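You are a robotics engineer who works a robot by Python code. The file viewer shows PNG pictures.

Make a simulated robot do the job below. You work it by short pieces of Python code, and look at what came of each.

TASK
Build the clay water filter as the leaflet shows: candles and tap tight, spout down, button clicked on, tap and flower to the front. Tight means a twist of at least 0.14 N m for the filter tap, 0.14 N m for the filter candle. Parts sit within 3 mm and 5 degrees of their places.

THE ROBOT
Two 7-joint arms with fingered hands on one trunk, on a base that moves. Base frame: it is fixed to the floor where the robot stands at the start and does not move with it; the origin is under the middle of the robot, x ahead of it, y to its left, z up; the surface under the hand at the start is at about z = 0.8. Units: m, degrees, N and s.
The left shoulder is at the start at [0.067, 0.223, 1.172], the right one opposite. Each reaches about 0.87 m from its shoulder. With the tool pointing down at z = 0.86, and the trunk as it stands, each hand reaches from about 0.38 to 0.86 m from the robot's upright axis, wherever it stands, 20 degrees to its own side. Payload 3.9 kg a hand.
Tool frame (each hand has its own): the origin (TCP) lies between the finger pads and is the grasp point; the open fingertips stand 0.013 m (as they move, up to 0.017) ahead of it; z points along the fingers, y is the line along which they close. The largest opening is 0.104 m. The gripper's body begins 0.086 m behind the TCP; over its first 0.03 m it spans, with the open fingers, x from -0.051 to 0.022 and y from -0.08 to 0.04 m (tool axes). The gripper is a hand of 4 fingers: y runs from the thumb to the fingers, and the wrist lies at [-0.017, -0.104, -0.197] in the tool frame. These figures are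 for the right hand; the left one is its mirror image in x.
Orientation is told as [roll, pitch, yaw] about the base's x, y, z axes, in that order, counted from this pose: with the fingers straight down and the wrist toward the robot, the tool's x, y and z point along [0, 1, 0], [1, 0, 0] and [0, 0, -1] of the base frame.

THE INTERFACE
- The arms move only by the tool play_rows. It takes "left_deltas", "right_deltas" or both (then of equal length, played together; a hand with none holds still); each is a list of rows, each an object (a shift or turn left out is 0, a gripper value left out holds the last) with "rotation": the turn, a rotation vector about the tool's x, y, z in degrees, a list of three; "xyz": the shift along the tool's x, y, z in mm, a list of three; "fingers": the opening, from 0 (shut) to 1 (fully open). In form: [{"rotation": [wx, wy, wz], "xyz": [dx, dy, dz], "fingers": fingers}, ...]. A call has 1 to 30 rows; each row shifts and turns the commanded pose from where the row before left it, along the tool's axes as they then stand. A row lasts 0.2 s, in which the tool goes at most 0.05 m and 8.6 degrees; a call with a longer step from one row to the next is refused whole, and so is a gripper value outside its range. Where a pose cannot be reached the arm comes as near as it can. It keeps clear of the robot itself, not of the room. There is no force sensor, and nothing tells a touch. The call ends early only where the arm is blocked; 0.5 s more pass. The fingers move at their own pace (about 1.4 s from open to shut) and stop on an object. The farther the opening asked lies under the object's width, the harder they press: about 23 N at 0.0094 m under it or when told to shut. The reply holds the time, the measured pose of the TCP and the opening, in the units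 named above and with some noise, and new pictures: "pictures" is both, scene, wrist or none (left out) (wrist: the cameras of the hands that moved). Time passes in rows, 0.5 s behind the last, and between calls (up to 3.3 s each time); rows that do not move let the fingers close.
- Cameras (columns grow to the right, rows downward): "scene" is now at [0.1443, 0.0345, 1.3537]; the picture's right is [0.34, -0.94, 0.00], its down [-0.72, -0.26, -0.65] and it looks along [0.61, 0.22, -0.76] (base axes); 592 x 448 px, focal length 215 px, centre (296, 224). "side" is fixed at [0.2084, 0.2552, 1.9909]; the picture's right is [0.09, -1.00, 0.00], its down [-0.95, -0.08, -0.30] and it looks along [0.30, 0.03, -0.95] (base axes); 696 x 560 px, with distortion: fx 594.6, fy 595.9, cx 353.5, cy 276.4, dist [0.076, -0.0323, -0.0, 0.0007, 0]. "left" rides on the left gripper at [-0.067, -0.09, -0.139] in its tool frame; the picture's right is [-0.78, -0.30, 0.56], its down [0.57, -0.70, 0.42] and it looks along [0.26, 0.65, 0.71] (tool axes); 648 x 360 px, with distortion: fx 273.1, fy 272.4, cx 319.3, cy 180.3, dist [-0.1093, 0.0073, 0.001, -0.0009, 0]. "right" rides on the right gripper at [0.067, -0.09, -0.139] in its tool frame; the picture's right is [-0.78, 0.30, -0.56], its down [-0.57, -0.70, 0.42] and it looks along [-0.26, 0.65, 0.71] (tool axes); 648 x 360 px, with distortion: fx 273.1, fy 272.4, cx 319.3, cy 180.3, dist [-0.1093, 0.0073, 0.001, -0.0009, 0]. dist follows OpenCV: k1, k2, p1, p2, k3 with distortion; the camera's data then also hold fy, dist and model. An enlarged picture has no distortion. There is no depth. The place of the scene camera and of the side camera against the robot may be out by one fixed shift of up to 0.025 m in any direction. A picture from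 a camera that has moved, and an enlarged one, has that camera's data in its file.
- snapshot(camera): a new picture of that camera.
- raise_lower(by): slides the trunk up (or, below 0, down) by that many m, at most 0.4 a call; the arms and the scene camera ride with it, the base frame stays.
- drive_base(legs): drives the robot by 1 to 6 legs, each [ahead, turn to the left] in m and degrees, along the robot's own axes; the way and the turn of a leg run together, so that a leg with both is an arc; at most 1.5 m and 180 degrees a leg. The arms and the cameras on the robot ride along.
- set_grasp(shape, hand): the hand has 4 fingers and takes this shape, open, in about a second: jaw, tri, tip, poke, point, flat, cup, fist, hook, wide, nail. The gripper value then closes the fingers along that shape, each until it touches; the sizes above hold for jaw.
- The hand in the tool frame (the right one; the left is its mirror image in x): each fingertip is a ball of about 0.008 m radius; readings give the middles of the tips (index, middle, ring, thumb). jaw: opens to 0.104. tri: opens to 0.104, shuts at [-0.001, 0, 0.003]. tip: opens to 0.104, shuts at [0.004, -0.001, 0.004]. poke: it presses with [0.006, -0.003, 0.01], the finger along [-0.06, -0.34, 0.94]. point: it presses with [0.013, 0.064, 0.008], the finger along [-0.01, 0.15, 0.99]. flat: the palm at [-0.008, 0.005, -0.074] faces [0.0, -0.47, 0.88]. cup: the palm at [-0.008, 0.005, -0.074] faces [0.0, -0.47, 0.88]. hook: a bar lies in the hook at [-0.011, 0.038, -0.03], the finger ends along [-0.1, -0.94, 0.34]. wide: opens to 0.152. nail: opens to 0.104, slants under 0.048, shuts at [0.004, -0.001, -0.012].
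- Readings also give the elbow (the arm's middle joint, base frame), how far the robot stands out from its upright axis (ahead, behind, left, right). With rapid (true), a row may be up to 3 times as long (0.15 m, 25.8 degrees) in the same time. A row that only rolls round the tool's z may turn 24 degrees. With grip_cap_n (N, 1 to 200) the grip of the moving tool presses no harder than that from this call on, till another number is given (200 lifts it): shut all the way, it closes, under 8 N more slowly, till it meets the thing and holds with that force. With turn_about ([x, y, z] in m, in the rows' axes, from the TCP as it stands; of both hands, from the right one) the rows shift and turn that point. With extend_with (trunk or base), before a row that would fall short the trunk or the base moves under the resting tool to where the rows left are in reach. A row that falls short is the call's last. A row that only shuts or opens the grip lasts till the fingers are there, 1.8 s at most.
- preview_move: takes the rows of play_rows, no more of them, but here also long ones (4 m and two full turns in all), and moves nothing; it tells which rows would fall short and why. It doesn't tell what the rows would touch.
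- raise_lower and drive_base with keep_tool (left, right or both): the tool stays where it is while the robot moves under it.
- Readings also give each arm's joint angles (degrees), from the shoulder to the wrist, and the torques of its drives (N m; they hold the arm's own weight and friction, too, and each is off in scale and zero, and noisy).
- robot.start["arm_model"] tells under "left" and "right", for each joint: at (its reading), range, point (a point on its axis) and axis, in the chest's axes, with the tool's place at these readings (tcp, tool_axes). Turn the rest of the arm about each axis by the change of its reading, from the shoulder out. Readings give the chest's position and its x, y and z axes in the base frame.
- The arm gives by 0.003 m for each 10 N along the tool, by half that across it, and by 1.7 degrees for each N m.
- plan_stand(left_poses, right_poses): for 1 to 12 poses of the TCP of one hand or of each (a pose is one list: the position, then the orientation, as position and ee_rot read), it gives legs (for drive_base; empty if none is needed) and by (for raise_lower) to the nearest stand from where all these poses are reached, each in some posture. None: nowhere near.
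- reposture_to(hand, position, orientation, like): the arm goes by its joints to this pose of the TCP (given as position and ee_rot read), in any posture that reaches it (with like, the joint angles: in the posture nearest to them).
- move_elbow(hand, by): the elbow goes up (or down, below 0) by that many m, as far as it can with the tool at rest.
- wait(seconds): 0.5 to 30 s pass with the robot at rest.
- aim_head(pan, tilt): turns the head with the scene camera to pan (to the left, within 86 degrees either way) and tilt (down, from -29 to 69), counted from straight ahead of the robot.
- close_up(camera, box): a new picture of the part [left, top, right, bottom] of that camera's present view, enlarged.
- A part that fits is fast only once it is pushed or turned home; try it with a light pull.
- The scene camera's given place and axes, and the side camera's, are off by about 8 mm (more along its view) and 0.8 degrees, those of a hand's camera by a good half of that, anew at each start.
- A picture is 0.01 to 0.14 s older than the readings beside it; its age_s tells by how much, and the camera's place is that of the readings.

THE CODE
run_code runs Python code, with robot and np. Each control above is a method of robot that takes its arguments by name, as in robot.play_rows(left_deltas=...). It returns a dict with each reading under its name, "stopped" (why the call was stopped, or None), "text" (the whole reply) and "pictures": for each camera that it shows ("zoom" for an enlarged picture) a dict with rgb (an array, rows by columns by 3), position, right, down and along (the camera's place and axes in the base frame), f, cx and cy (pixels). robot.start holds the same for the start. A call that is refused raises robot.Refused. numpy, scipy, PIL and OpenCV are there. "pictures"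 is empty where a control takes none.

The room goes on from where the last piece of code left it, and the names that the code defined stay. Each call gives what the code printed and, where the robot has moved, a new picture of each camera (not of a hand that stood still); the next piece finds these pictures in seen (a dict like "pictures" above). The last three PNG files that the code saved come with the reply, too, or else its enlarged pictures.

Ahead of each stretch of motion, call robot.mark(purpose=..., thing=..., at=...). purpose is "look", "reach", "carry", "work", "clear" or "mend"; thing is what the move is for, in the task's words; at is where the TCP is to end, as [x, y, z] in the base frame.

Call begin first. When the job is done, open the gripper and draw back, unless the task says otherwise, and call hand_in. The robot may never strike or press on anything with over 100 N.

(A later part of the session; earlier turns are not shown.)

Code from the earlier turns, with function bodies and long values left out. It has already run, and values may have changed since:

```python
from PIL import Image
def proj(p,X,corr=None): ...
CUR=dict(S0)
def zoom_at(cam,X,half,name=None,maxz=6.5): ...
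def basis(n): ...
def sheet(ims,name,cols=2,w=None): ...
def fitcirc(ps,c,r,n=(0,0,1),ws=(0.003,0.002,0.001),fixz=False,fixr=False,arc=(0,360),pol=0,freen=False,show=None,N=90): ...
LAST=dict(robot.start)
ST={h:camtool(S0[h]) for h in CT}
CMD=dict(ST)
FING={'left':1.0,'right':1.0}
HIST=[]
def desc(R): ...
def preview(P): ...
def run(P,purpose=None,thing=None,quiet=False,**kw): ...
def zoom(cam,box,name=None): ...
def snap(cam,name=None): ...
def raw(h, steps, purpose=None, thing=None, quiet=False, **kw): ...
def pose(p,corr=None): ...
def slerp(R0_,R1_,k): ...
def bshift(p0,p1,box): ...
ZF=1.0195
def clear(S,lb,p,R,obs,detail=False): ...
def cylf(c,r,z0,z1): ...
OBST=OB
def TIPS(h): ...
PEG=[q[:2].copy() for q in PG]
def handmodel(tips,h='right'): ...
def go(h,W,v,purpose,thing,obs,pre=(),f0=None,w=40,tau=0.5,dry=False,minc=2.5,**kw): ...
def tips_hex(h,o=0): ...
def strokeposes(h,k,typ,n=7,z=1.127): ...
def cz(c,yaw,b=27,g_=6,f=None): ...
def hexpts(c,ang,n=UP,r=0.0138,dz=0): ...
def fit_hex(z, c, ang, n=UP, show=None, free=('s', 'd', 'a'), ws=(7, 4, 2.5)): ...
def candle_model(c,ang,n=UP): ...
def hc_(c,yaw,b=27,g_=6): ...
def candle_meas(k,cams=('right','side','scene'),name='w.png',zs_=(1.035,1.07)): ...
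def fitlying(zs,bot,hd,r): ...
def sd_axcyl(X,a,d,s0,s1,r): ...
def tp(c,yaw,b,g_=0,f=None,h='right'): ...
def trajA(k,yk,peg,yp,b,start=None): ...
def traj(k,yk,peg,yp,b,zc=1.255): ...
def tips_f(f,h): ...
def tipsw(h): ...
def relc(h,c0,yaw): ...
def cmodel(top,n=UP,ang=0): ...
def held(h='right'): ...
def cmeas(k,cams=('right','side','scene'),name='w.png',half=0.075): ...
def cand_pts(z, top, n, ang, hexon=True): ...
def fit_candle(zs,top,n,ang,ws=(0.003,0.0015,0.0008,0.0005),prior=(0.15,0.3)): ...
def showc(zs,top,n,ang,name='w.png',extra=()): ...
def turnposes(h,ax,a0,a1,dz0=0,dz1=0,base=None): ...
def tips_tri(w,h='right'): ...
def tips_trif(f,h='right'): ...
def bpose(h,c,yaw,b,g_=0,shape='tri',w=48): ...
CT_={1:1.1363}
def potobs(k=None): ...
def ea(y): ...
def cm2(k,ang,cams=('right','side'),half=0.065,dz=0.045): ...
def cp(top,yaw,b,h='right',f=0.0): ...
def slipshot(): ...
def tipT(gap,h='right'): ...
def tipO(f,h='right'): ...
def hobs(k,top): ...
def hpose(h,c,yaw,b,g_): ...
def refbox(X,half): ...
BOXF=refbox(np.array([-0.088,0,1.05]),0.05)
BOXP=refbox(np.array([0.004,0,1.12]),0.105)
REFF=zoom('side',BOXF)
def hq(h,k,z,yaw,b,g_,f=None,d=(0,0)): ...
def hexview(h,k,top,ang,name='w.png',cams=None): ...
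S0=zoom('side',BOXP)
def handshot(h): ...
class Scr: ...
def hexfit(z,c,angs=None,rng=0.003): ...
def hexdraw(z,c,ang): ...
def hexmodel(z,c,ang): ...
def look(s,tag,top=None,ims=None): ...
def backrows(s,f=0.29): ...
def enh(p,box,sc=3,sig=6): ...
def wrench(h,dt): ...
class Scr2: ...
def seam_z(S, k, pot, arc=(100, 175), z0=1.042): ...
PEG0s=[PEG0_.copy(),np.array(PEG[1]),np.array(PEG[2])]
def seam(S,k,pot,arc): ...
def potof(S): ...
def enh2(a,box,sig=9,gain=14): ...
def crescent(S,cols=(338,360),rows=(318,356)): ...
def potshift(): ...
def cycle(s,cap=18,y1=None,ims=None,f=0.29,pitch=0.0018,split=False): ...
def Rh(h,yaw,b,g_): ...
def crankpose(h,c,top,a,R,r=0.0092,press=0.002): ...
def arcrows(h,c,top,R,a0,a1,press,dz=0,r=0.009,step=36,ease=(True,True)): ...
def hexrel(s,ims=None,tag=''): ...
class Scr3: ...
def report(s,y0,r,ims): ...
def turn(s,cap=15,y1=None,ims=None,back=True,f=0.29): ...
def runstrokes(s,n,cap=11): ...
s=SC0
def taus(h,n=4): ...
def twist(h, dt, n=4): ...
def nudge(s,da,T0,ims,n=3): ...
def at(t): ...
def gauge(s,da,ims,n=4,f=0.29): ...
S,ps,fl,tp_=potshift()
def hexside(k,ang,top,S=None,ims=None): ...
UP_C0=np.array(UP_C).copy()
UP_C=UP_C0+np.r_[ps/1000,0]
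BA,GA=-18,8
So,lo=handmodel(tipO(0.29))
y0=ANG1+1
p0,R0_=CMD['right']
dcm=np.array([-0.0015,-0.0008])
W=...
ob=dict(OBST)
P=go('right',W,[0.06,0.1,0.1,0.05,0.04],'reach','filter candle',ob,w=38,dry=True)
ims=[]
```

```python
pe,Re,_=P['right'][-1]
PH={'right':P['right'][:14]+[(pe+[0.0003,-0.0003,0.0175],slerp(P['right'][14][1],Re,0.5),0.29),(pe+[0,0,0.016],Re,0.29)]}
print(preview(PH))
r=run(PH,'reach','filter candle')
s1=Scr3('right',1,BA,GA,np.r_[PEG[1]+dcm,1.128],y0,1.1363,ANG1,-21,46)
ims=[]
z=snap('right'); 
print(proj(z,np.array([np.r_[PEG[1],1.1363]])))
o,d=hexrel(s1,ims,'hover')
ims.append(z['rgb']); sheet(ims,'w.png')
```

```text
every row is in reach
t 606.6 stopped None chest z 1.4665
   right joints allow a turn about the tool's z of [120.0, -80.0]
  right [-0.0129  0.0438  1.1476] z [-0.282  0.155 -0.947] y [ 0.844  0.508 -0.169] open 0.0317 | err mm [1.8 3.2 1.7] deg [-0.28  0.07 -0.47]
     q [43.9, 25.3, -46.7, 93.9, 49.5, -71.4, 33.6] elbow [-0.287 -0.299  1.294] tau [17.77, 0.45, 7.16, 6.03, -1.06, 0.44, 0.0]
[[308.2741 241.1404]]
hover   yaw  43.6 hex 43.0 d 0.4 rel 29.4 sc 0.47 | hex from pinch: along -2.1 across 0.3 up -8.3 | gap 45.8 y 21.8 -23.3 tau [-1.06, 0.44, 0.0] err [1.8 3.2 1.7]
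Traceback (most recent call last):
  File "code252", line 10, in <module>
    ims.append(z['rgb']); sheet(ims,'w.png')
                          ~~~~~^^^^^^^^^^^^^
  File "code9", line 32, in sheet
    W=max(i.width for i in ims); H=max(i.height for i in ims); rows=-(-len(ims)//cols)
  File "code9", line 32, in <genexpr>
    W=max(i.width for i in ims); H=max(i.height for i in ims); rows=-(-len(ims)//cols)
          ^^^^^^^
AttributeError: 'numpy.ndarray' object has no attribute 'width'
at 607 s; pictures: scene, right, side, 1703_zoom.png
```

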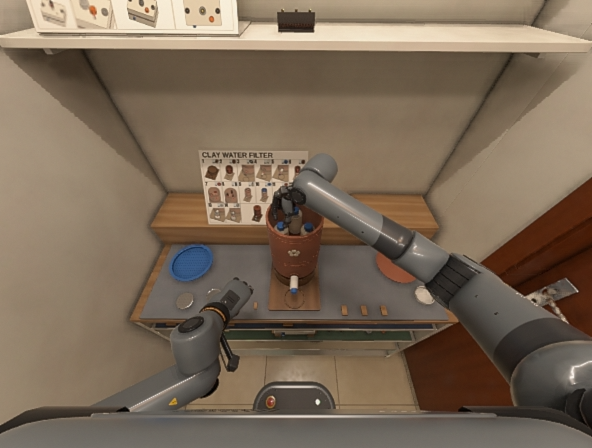

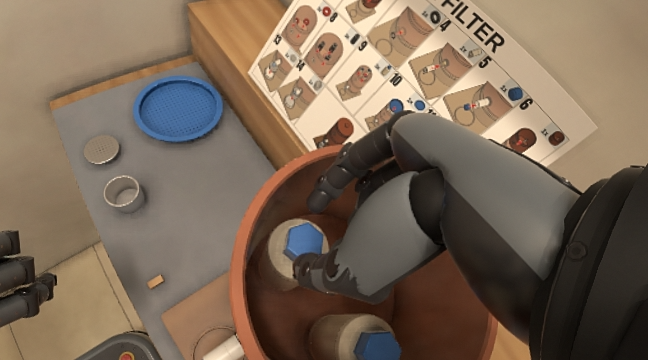

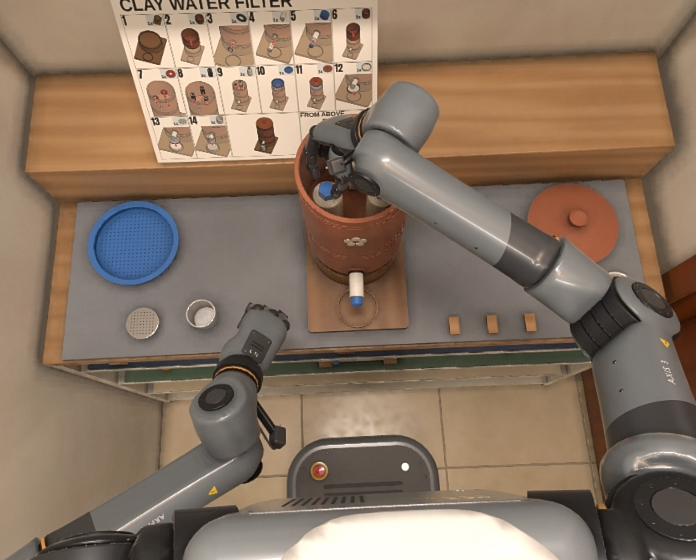

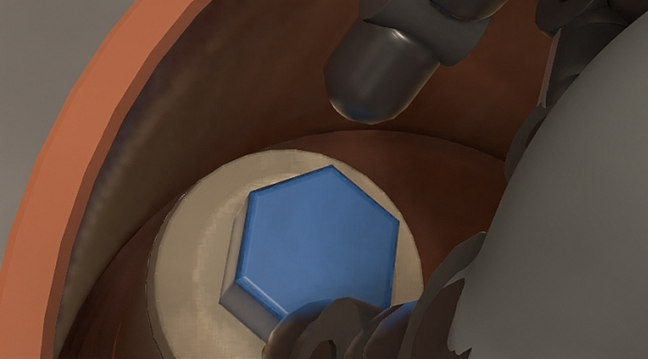

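```python
e1,e2=ea(y0); s1.c=np.r_[PEG[1]+dcm,1.1285]-0.0021*e1
pt,Rt=s1.pose(y0)
r=raw('right',[(pt+[0,0,0.010],Rt,None),(pt+[0,0,0.003],Rt,None),(pt,Rt,None)],'reach','filter candle',quiet=True)
ims=[]; o,d=hexrel(s1,ims,'down')
S,ps,fl,tp_=potshift(); print(ps,fl,tp_); s1.ps=ps
c,an=hexside(1,0,1.1363,ims=ims); print(c,an)
ims.append(Image.fromarray(S['rgb']) if isinstance(S,dict) else S)
sheet(ims,'w.png')
```

```text
down    yaw  43.6 hex 41.1 d -1.9 rel 27.5 sc 0.64 | hex from pinch: along 0.2 across -0.4 up 6.1 | gap 45.8 y 21.8 -23.3 tau [-0.96, 0.5, -0.01] err [2.5 2.5 2.8]
[1.4545 0.9355] (-8.0, -4.8, 0.95) (-2.3, -2.1, 1.0)
[-0.017   0.045   1.1363] 45.027425246749175
at 608 s; pictures: scene, right, side, w.png
```

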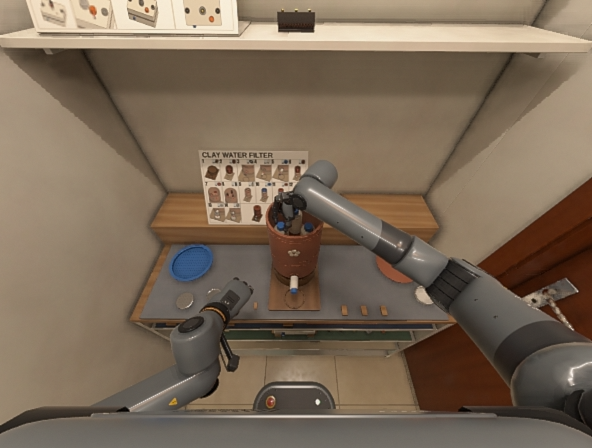

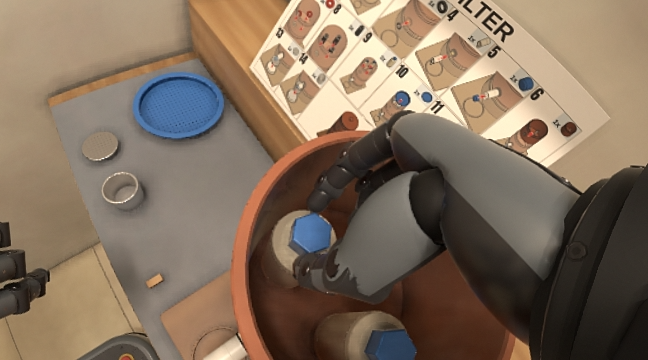

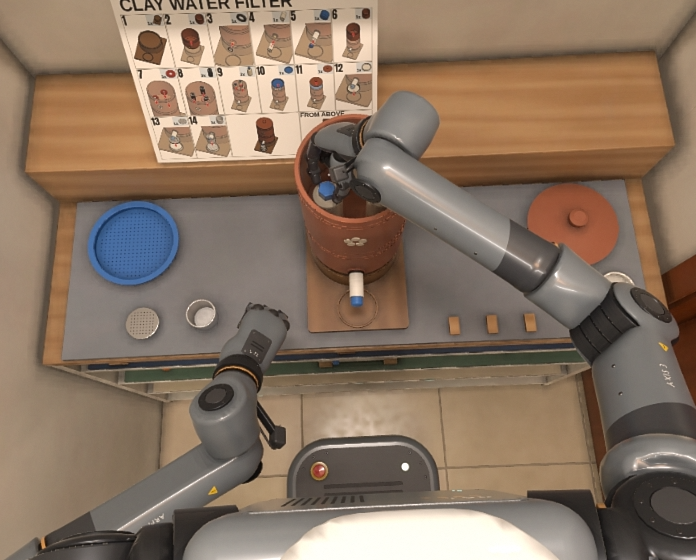

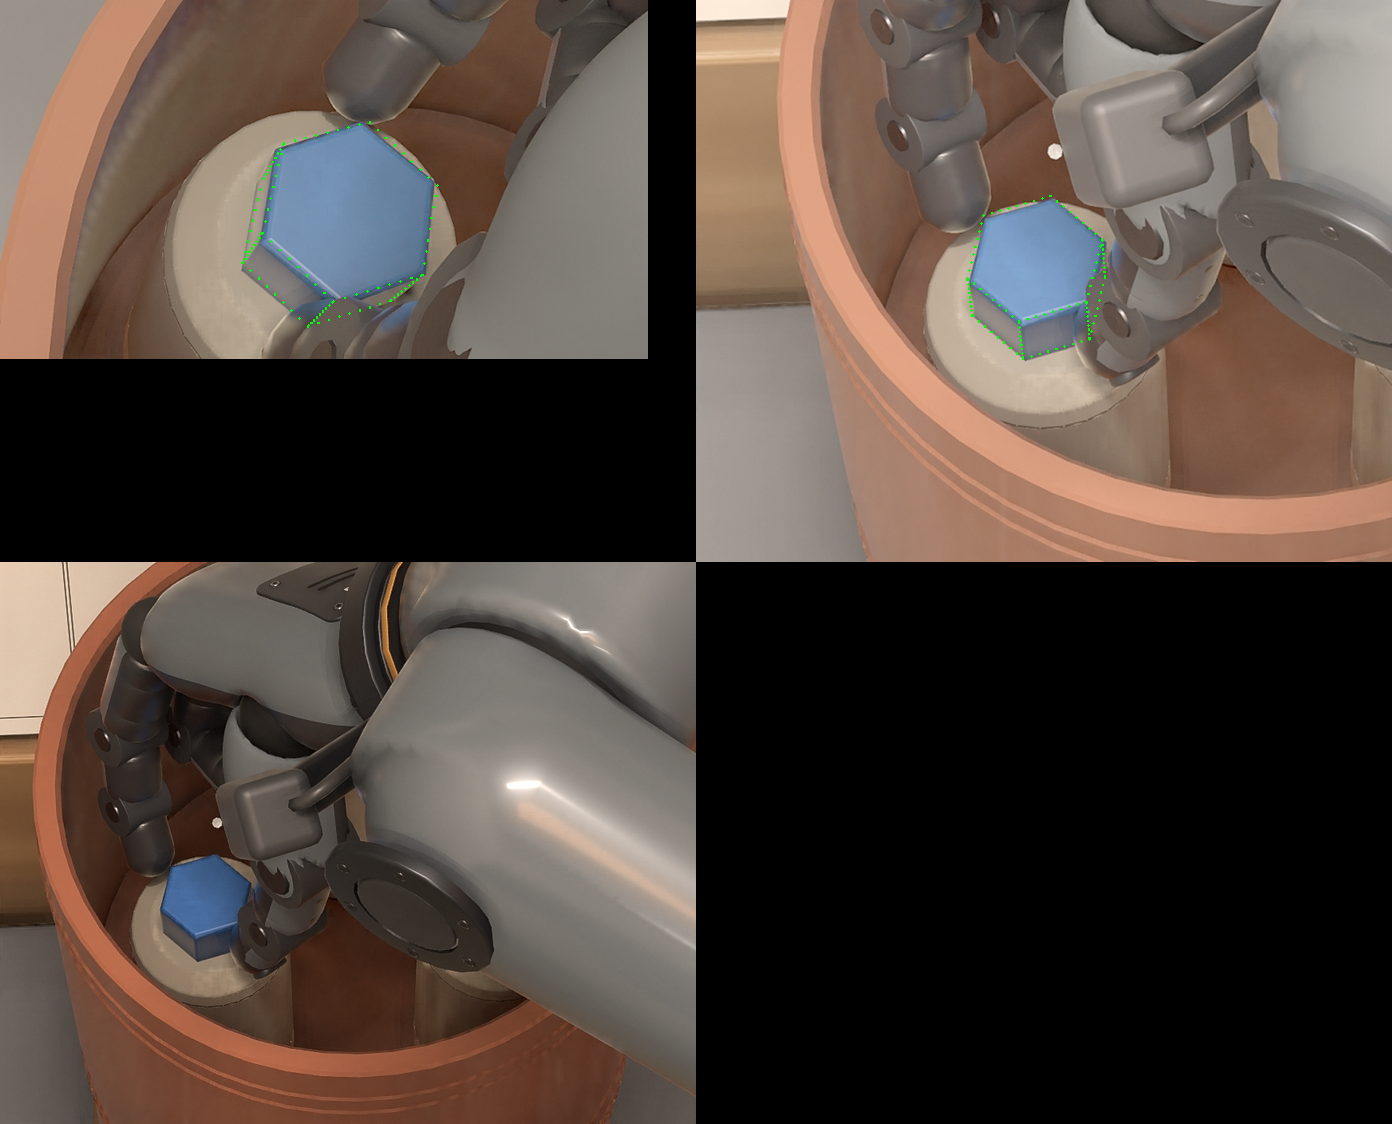

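```python
s1.ang=42.6; s1.c[2]-=0.0006; PEG0s[1]=PEG[1]-s1.ps/1000
ims=[]; r=turn(s1,11,ims=ims,back=False)
c,an=hexside(1,0,s1.top,ims=ims); print(c,an); print(LAST['right_joint angles'])
ims.append(Image.fromarray(s1.S['rgb'])); sheet(ims,'w.png')
```

```text
t611    yaw -21.0 hex 45.7 d 3.1 rel 36.7 sc 0.57 | hex from pinch: along 0.1 across -1.0 up 5.5 | gap 36.1 y 14.0 -20.6 tau [-1.18, -0.05, 0.1] err [2.9 1.8 3.9]
        stroke 65 lag 7.7 total 57 pot [3.2 0.7] flower (24.8, -10.6) tap (-2.0, 40.0) sunk None  j6 -92 elbow 1.24
[-0.0193  0.0412  1.136 ] 54.0
[33.5, 12.4, -50.2, 96.3, 5.2, -92.5, 98.7]
at 611 s; pictures: scene, right, side, w.png
```

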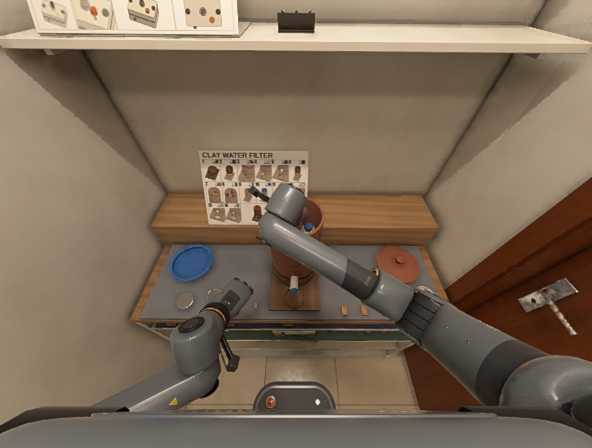

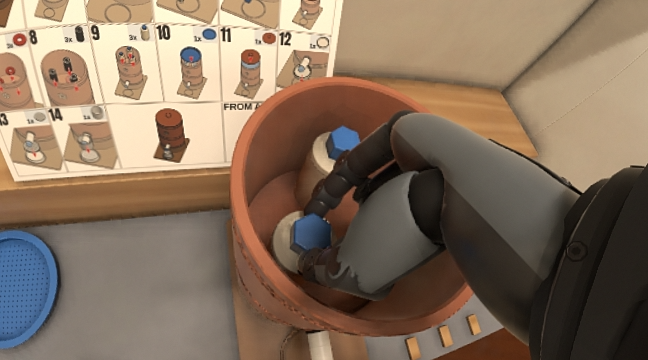

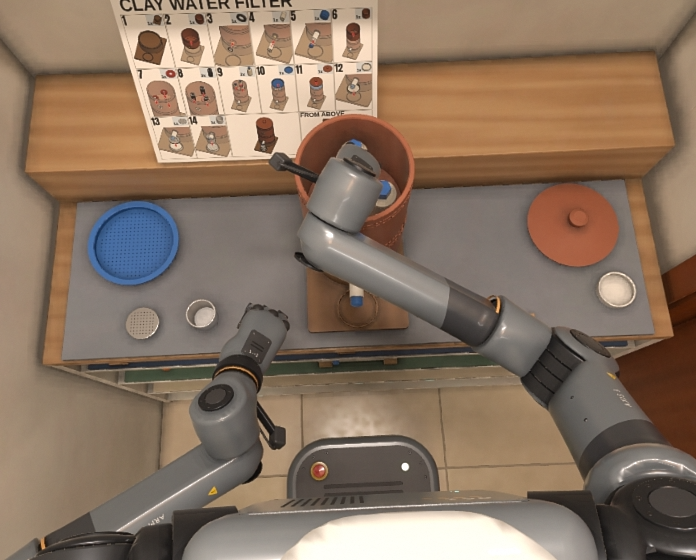

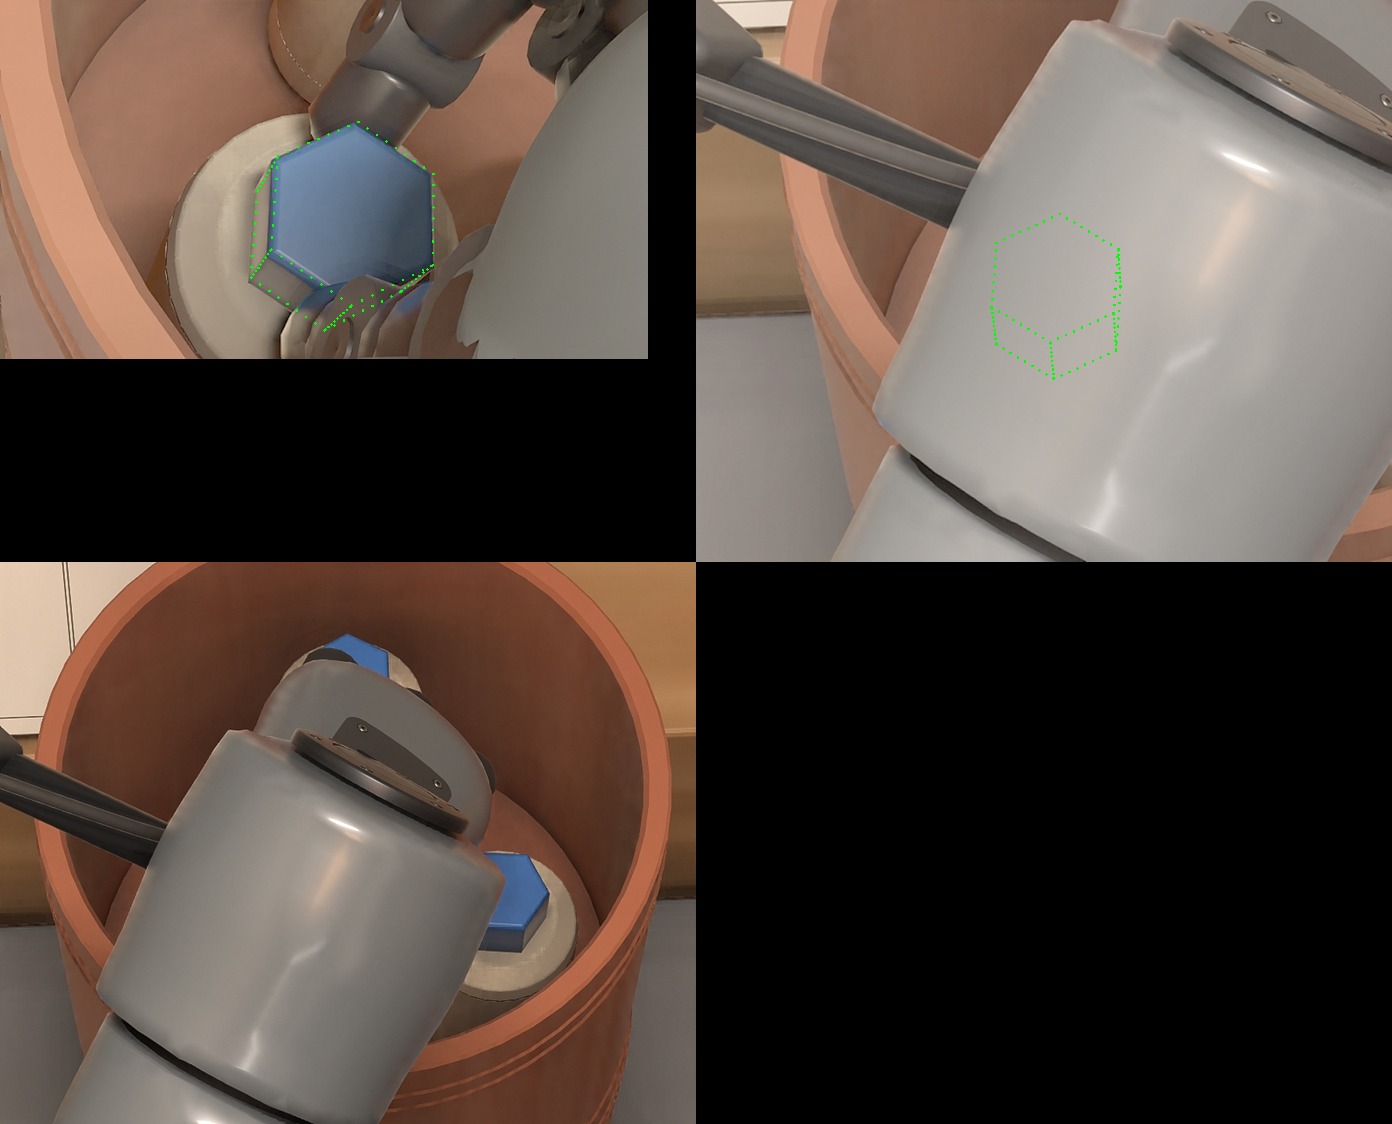

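```python
def rimpos(S,arc=(-100,100),show=None):
    f=fitcirc([S],np.r_[UP_C0[:2]+0.001,1.159],0.092,ws=(0.003,0.0015,0.001),fixz=True,fixr=True,arc=arc,N=120,show=show); return f['c'][:2],f['med']
print(basis(np.array([0,0,1.])))
for arc in [(0,360)]:
    for nm,x in (('S0',S0),('before',S),('now',s1.S)):
        c,m=rimpos(x,arc,show='w.png' if nm=='now' else None); print(nm,arc,(c*1000).round(2),round(m,2))
print(bshift(S,s1.S,(620,150,680,330)),bshift(S,s1.S,(30,100,120,240)))
```

```text
(array([1., 0., 0.]), array([0., 1., 0.]), array([0., 0., 1.]))
S0 (0, 360) [ 4.29 -0.23] 0.06
before (0, 360) [5.78 0.55] 0.06
now (0, 360) [5.76 0.59] 0.07
(np.int64(-39), np.int64(40), 0.23405525088310242) (np.float64(11.8), np.float64(-27.5), 0.89)
at 611 s; pictures: w.png
```

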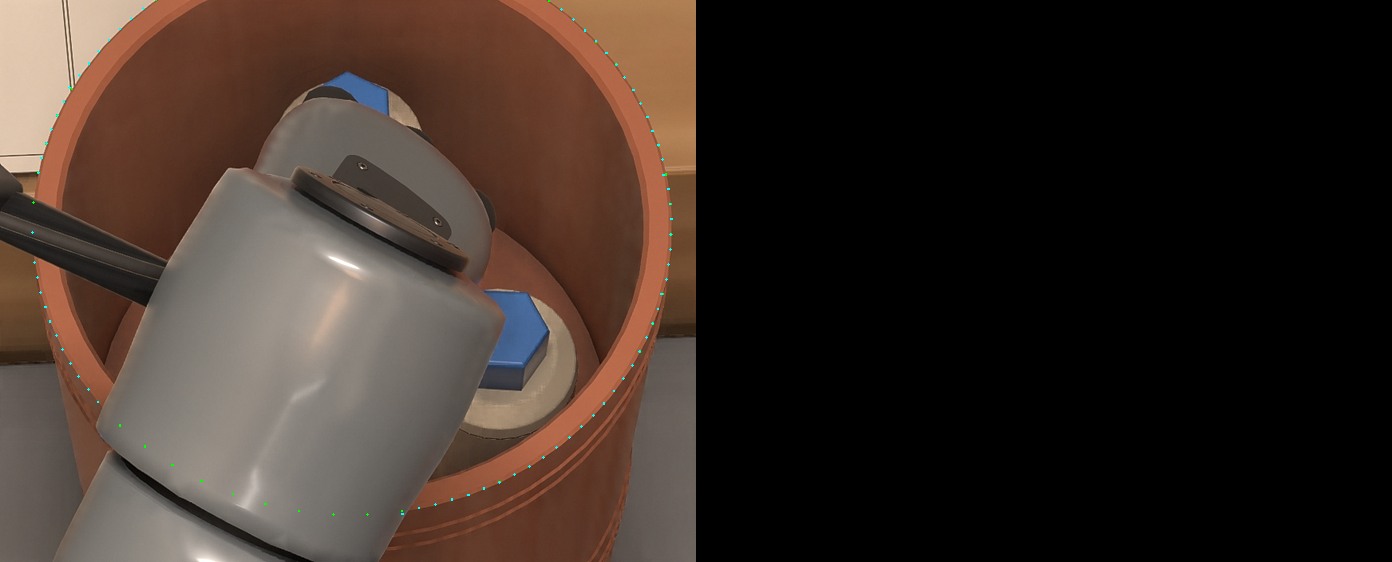

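```python
potshift_old=potshift; RIM0=rimpos(S0,(0,360))[0]
def potshift(full=False):
    S=zoom('side',BOXP); c,m=rimpos(S,(0,360)); ps=(c-RIM0)*1000
    if full:
        F_=zoom('side',BOXF); b=bshift(REFF,F_,(270,210,425,280)); t=bshift(REFF,F_,(285,400,405,500)); return S,ps,(float(b[0]),float(b[1]),b[2]),(float(t[0]),float(t[1]),t[2])
    return S,ps,(),()
s1.ps=potshift()[1]; PEG0s[1]=np.array([-0.0176,0.0443])-s1.ps/1000; PEG[1]=PEG0s[1]+s1.ps/1000
s1.c+=np.array([-1.1,-0.8,-1.2])/1000; s1.y1=-21.5
import types
def start29(s,rel=29): 
    y=s.ang+30-rel; return y+60*np.floor((s.ymax-y)/60)
Scr3.start=start29; s1.ymax=50; print(s1.start())
runstrokes(s1,3,11)
```

```text
46.67192175265953
t617    yaw -21.5 hex 45.1 d -0.6 rel 36.6 sc 0.56 | hex from pinch: along -1.3 across -0.6 up 5.6 | gap 35.7 y 13.4 -20.8 tau [-0.34, -0.5, 0.03] err [5.2 3.  5. ]
        stroke 68 lag 7.6 total 118 pot [1.4 0.8] flower () tap () sunk None  j6 -92 elbow 1.24
t623    yaw -21.5 hex 43.1 d -2.0 rel 34.6 sc 0.55 | hex from pinch: along -2.3 across -0.5 up 6.8 | gap 36.2 y 12.8 -21.8 tau [-0.54, -0.27, 0.01] err [5.7 2.1 3.9]
        stroke 68 lag 5.6 total 180 pot [1.3 0.8] flower () tap () sunk None  j6 -93 elbow 1.24
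t629    yaw -21.5 hex 45.9 d 2.8 rel 37.4 sc 0.61 | hex from pinch: along -1.4 across -0.8 up 6.8 | gap 35.0 y 12.7 -20.8 tau [-0.24, -0.33, -0.03] err [5.6 3.4 3.9]
        stroke 66 lag 8.4 total 237 pot [1.3 0.8] flower () tap () sunk None  j6 -92 elbow 1.24
at 629 s; pictures: scene, right, side, w.png
```

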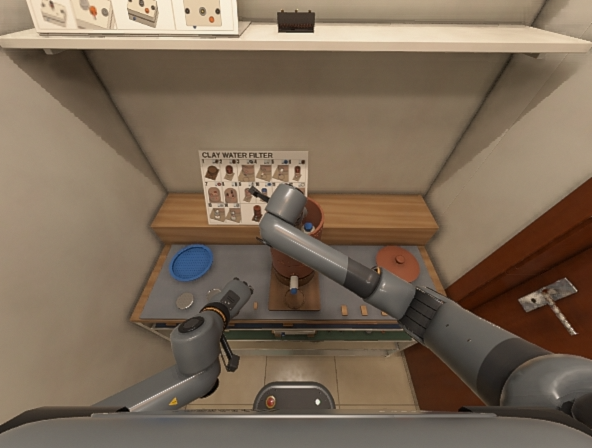

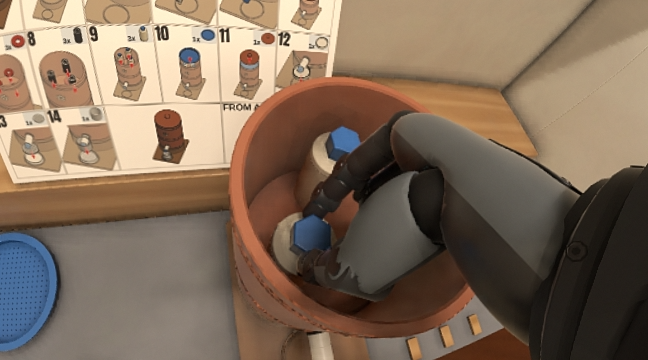

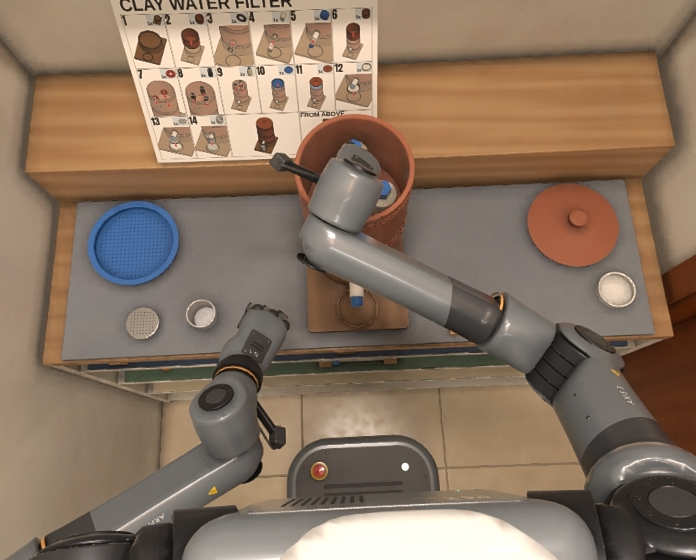

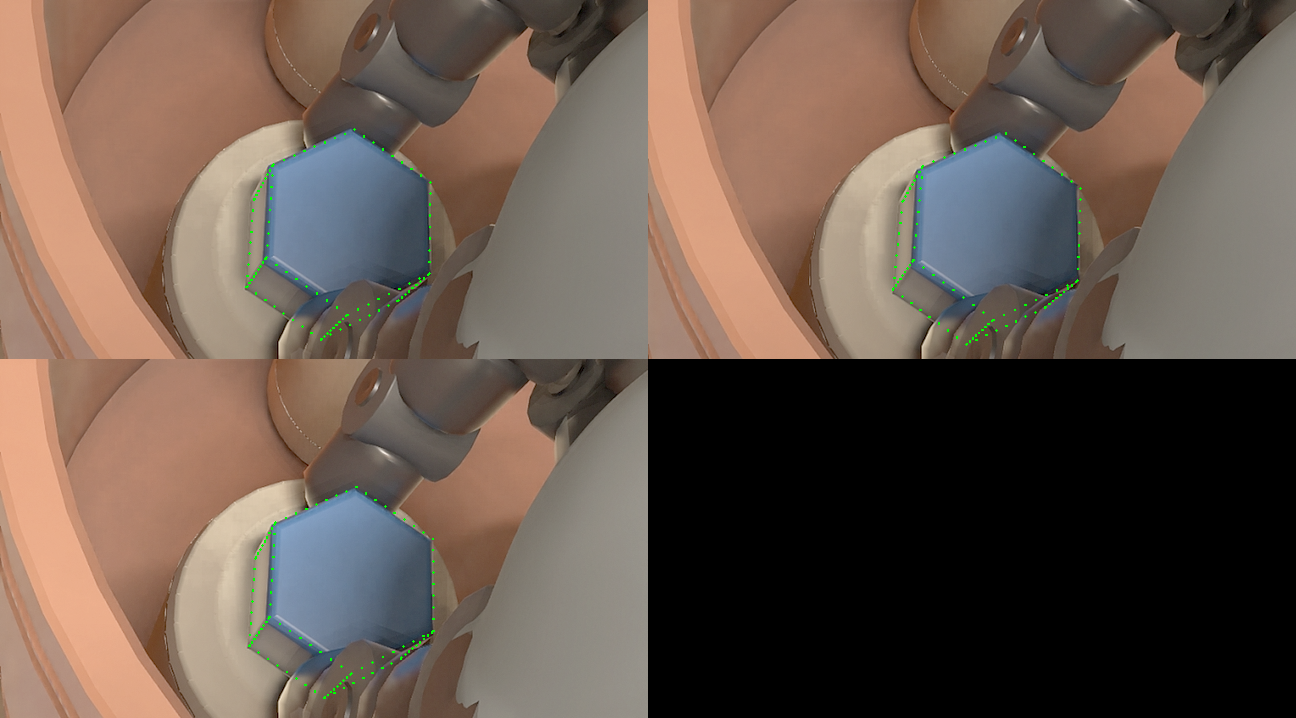

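```python
S_,lb_=handmodel(TIPS('right'),'right')
for nm,fn in {**hobs(1,s1.top)}.items():
    print(nm,clear(S_,lb_,ST['right'][0],ST['right'][1],{nm:fn},True))
print(UP_C)
for x in HIST[-6:]: print(x['t'],x['right_joint angles'],x['right_joint torques'],x['chest position'])
a=zoom_at('left',np.array([-0.06,0.05,1.159]),0.07); b=zoom_at('scene',np.array([-0.06,0.05,1.159]),0.09); c=zoom('right',[220,180,460,360])
sheet([Image.fromarray(x['rgb']) for x in (a,b,c,snap('left'))],'w.png')
```

```text
wall (np.float64(9.4), 'wall', 'tIP')
body0 (np.float64(35.8), 'body0', 'iDIP')
hex0 (np.float64(33.3), 'hex0', 'i2')
body1 (np.float64(3.2), 'body1', 'itip')
body2 (np.float64(26.8), 'body2', 'rPIP')
hex2 (np.float64(15.4), 'hex2', 'rPIP')
[0.0055 0.0008 1.159 ]
606.6 [43.9, 25.3, -46.7, 93.9, 49.5, -71.4, 33.6] [17.77, 0.45, 7.16, 6.03, -1.06, 0.44, 0.0] [0.0538, 0.2076, 1.4665]
607.5 [42.5, 25.2, -47.3, 93.3, 48.7, -69.4, 32.8] [17.61, 1.41, 7.84, 5.06, -0.96, 0.5, -0.01] [0.0541, 0.2077, 1.4665]
610.6 [33.5, 12.4, -50.2, 96.3, 5.2, -92.5, 98.7] [14.93, -2.39, 4.63, 6.02, -1.18, -0.05, 0.1] [0.0531, 0.2071, 1.4676]
616.8 [33.7, 13.0, -50.8, 96.6, 5.2, -92.3, 99.8] [12.65, -2.14, 3.22, 5.81, -0.34, -0.5, 0.03] [0.0542, 0.2066, 1.4675]
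623.3 [34.0, 12.8, -50.8, 96.2, 5.2, -92.6, 100.0] [13.48, -2.75, 4.16, 5.99, -0.54, -0.27, 0.01] [0.0543, 0.2073, 1.4667]
629.2 [34.4, 13.5, -51.3, 96.5, 6.2, -92.3, 100.3] [12.41, -2.94, 3.33, 6.11, -0.24, -0.33, -0.03] [0.0539, 0.2076, 1.4669]
at 629 s; pictures: w.png
```

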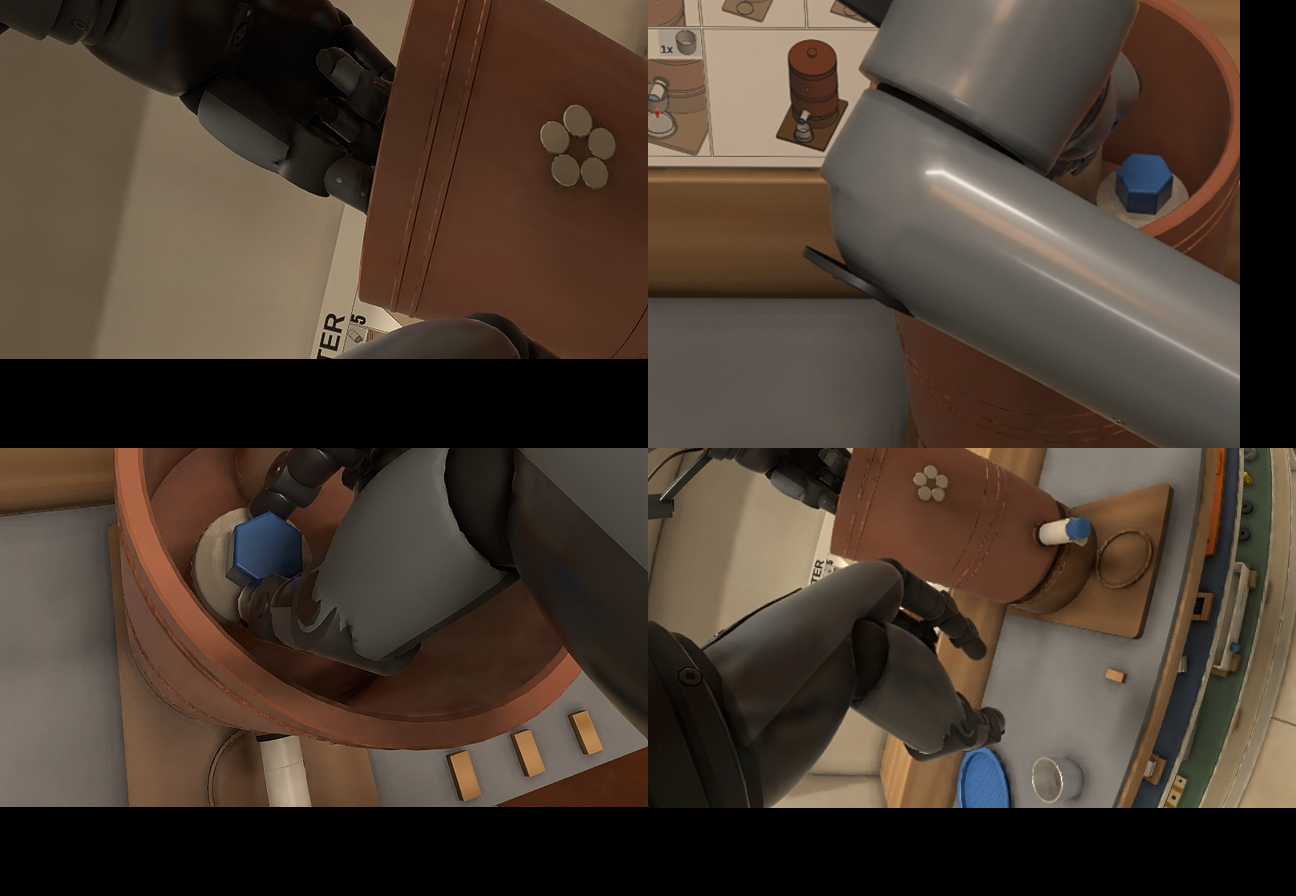

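```python
def back(s,f=0.29,ims=None):
    off=CMD[s.h][0]-s.pose(s.y)[0]; y0=s.start(); r=raw(s.h,[(None,None,f)]+s.rows(s.y,y0,off=off),'work','filter candle',quiet=True); s.y=y0
    return hexrel(s,ims,'open')
print(twist('right',np.array([12.85,-2.6,3.57,5.97,-0.37,-0.37,0.0])-np.array([14.93,-2.39,4.63,6.02,-1.18,-0.05,0.1])))
ims=[]; o,d=back(s1,ims=ims); c,an=hexside(1,0,s1.top,ims=ims); print(c,an,potshift(True)[1:]); print(LAST['right_joint angles'],LAST['right_joint torques'])
sheet(ims,'w.png')
```

```text
(array([-3. ,  0.4, -2.2]), -0.049, 0.059, -0.85)
open    yaw  46.9 hex 39.5 d -6.4 rel 22.6 sc 0.64 | hex from pinch: along 0.8 across -0.4 up 8.3 | gap 48.2 y 21.8 -25.6 tau [-0.9, 0.47, 0.02] err [3.1 3.8 2.4]
[-0.0171  0.0448  1.135 ] 46.060008428859305 (array([1.3187, 0.7048]), (-7.5, -4.1, 0.95), (-1.9, -1.7, 1.0))
[43.9, 26.2, -49.0, 92.3, 51.8, -67.8, 29.8] [18.65, 1.26, 7.68, 5.68, -0.9, 0.47, 0.02]
at 633 s; pictures: scene, right, side, w.png
```

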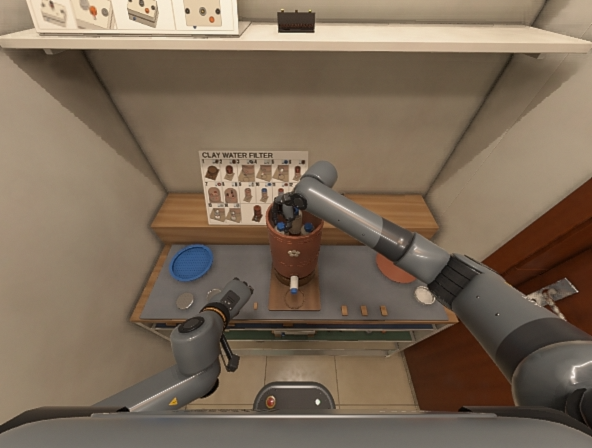

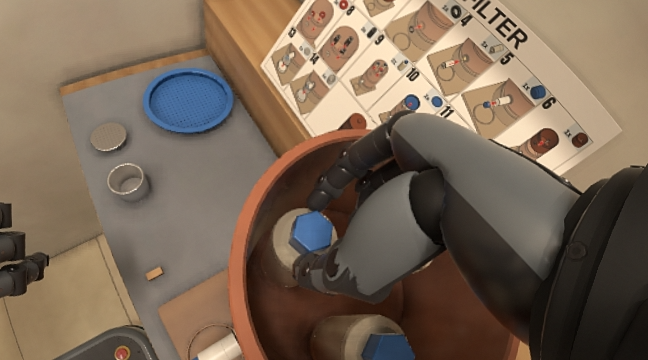

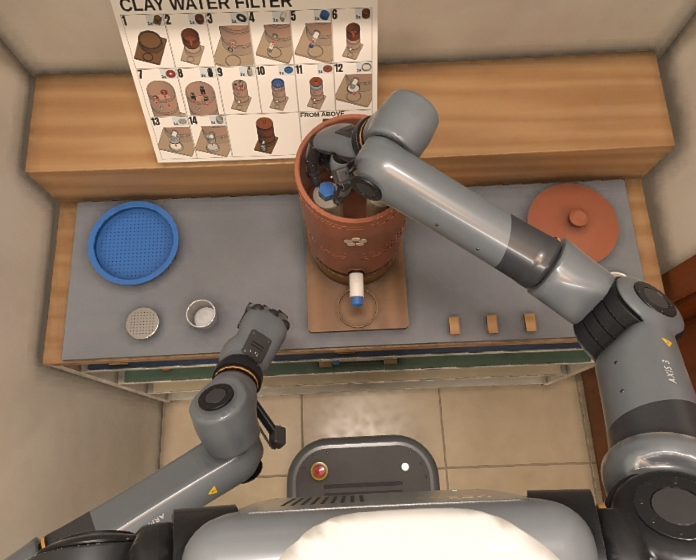

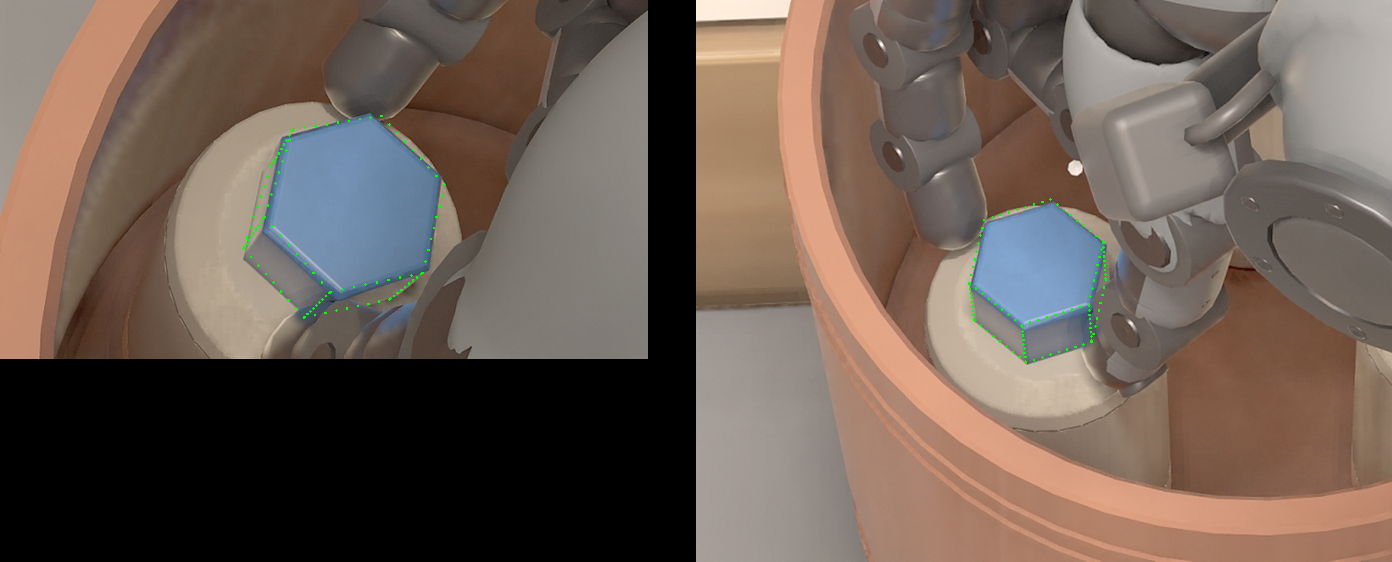

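```python
s1.ang=46.0; s1.c+=np.array([0.4,0.0,0.3])/1000; s1.y1=-21.5
ims=[]; turn(s1,11,ims=ims,back=False)
def runstrokes(s,n,cap=11,rel0=35.5):
    ims=[]; ps0=s.ps.copy()
    for i in range(n):
        r=turn(s,cap,ims=ims)
        if abs(s.rel-rel0)>6 or np.abs(s.ps-ps0).max()>0.9 or r['stopped'] or abs(LAST[s.h+'_joint angles'][5])<25: print('halt'); break
    sheet(ims[-4:],'w.png')
if abs(s1.rel-35.5)<6: runstrokes(s1,6,11)
```

```text
t636    yaw -21.5 hex 42.1 d -3.9 rel 33.6 sc 0.62 | hex from pinch: along -0.2 across -1.5 up 6.3 | gap 35.0 y 13.5 -20.0 tau [-0.91, -0.2, -0.04] err [3.3 2.9 4. ]
        stroke 68 lag 4.5 total 301 pot [1.3 0.7] flower () tap () sunk None  j6 -93 elbow 1.24
t642    yaw -21.5 hex 47.8 d 5.7 rel 39.3 sc 0.57 | hex from pinch: along -1.6 across -1.6 up 6.2 | gap 36.2 y 13.3 -21.5 tau [-0.34, -0.48, -0.07] err [4.1 3.8 4.2]
        stroke 65 lag 10.3 total 355 pot [1.2 0.7] flower () tap () sunk None  j6 -93 elbow 1.24
t648    yaw -21.5 hex 41.8 d -6.0 rel 33.3 sc 0.57 | hex from pinch: along -1.0 across -1.5 up 5.3 | gap 36.7 y 13.5 -22.0 tau [-0.03, -0.41, -0.14] err [3.4 2.9 5.1]
        stroke 70 lag 4.3 total 421 pot [1.1 0.7] flower () tap () sunk None  j6 -92 elbow 1.25
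t654    yaw -21.5 hex 48.1 d 6.3 rel 39.6 sc 0.60 | hex from pinch: along -1.1 across -1.9 up 5.4 | gap 36.4 y 13.5 -21.5 tau [0.11, -0.81, -0.19] err [4.6 3.7 4.9]
        stroke 64 lag 10.6 total 475 pot [1.  0.6] flower () tap () sunk None  j6 -92 elbow 1.25
t661    yaw -21.5 hex 48.4 d 0.3 rel 39.9 sc 0.58 | hex from pinch: along -1.6 across -2.1 up 6.4 | gap 36.4 y 13.5 -21.5 tau [0.19, -1.05, -0.09] err [3.7 3.5 3.9]
        stroke 71 lag 10.9 total 534 pot [0.9 0.6] flower () tap () sunk None  j6 -92 elbow 1.25
t667    yaw -21.5 hex 45.8 d -2.7 rel 37.3 sc 0.62 | hex from pinch: along -0.2 across -2.8 up 4.8 | gap 36.4 y 13.5 -21.5 tau [0.14, -0.97, -0.24] err [3.  5.8 5.5]
        stroke 71 lag 8.3 total 597 pot [0.8 0.5] flower () tap () sunk None  j6 -92 elbow 1.25
t674    yaw -21.5 hex 46.8 d 1.1 rel 38.3 sc 0.56 | hex from pinch: along -1.3 across -3.0 up 6.0 | gap 35.1 y 11.8 -21.5 tau [0.12, -1.09, -0.22] err [3.7 6.1 4.4]
        stroke 68 lag 9.3 total 656 pot [0.6 0.5] flower () tap () sunk None  j6 -92 elbow 1.25
at 673 s; pictures: scene, right, side, w.png
```

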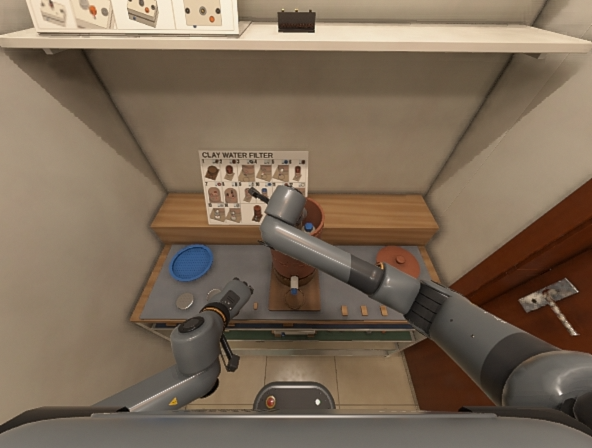

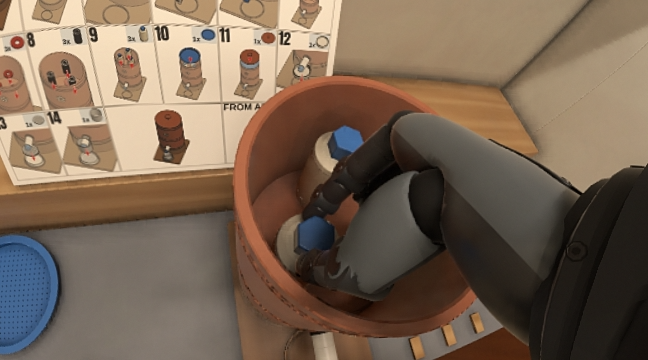

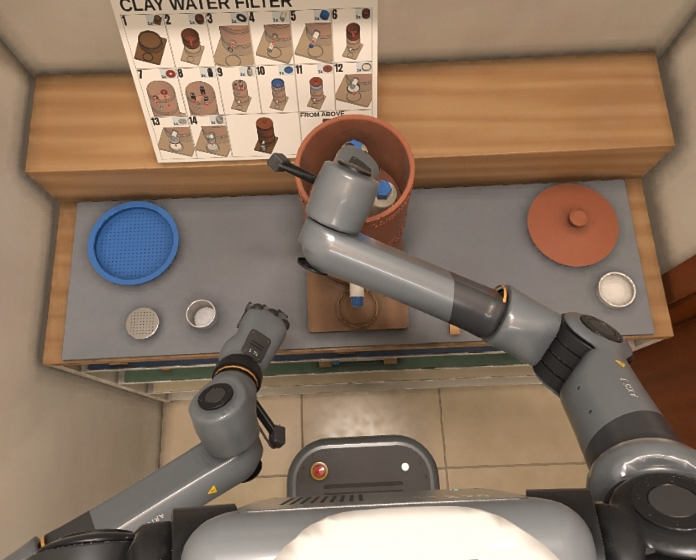

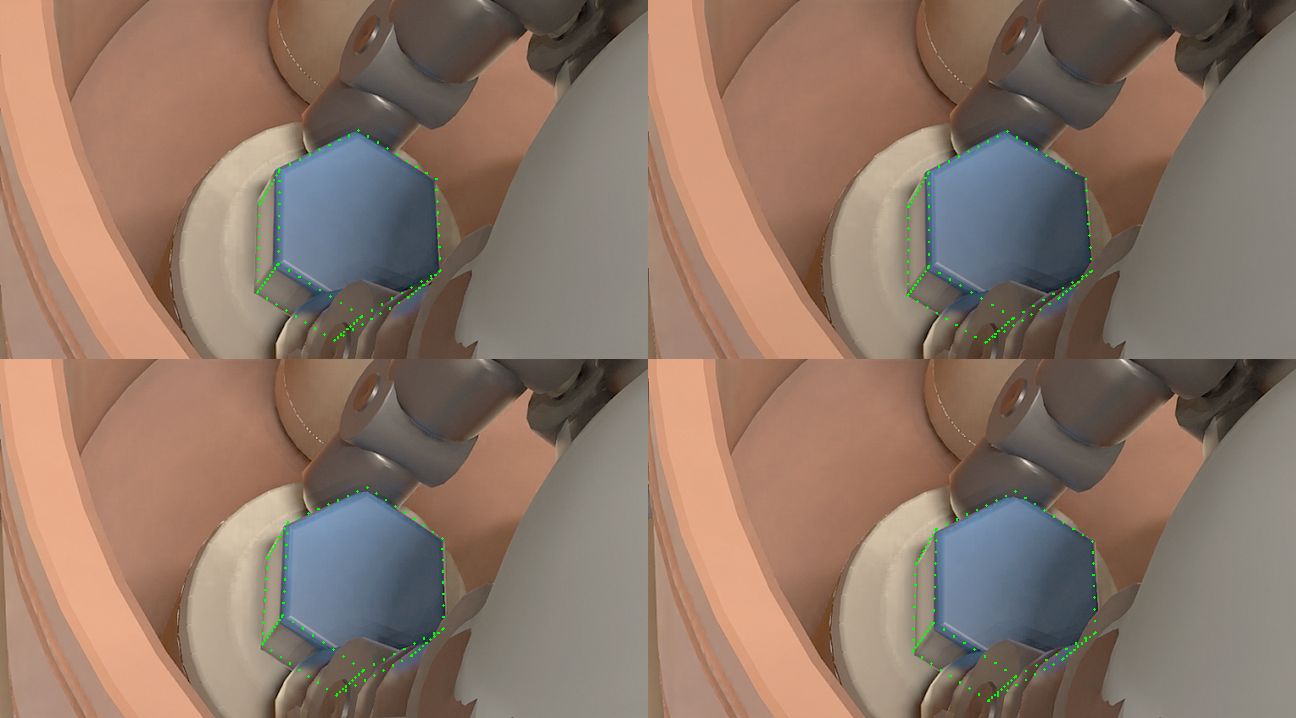

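```python
print(s1.tot,s1.ang,s1.y,s1.c,FING,LAST['t'])
s1.c+=np.array([-0.2,-1.2,-0.4])/1000
ims=[]; o,d=back(s1,ims=ims); c,an=hexside(1,0,s1.top,ims=ims); print(c,an,PEG[1],potshift(True)[1:]); print(LAST['right_joint angles'],LAST['right_joint torques'])
sheet(ims,'w.png')
```

```text
655.8586949036423 46.84970418269377 -21.5 [-0.0213  0.0413  1.1233] {'left': 0.33, 'right': 0.0} 673.5
open    yaw  47.8 hex 45.7 d -1.1 rel 27.9 sc 0.61 | hex from pinch: along 1.5 across -1.7 up 9.2 | gap 46.7 y 21.6 -24.1 tau [-1.05, 0.54, 0.02] err [1.7 4.1 1.5]
[-0.0181  0.0445  1.1326] 47.20178870600054 [-0.0185  0.044 ] (array([0.621 , 0.4572]), (-5.4, -1.9, 0.96), (0.1, 0.3, 1.0))
[46.3, 29.0, -53.0, 92.7, 54.9, -64.6, 30.9] [18.07, 1.19, 7.98, 5.03, -1.05, 0.54, 0.02]
at 677 s; pictures: scene, right, side, w.png
```

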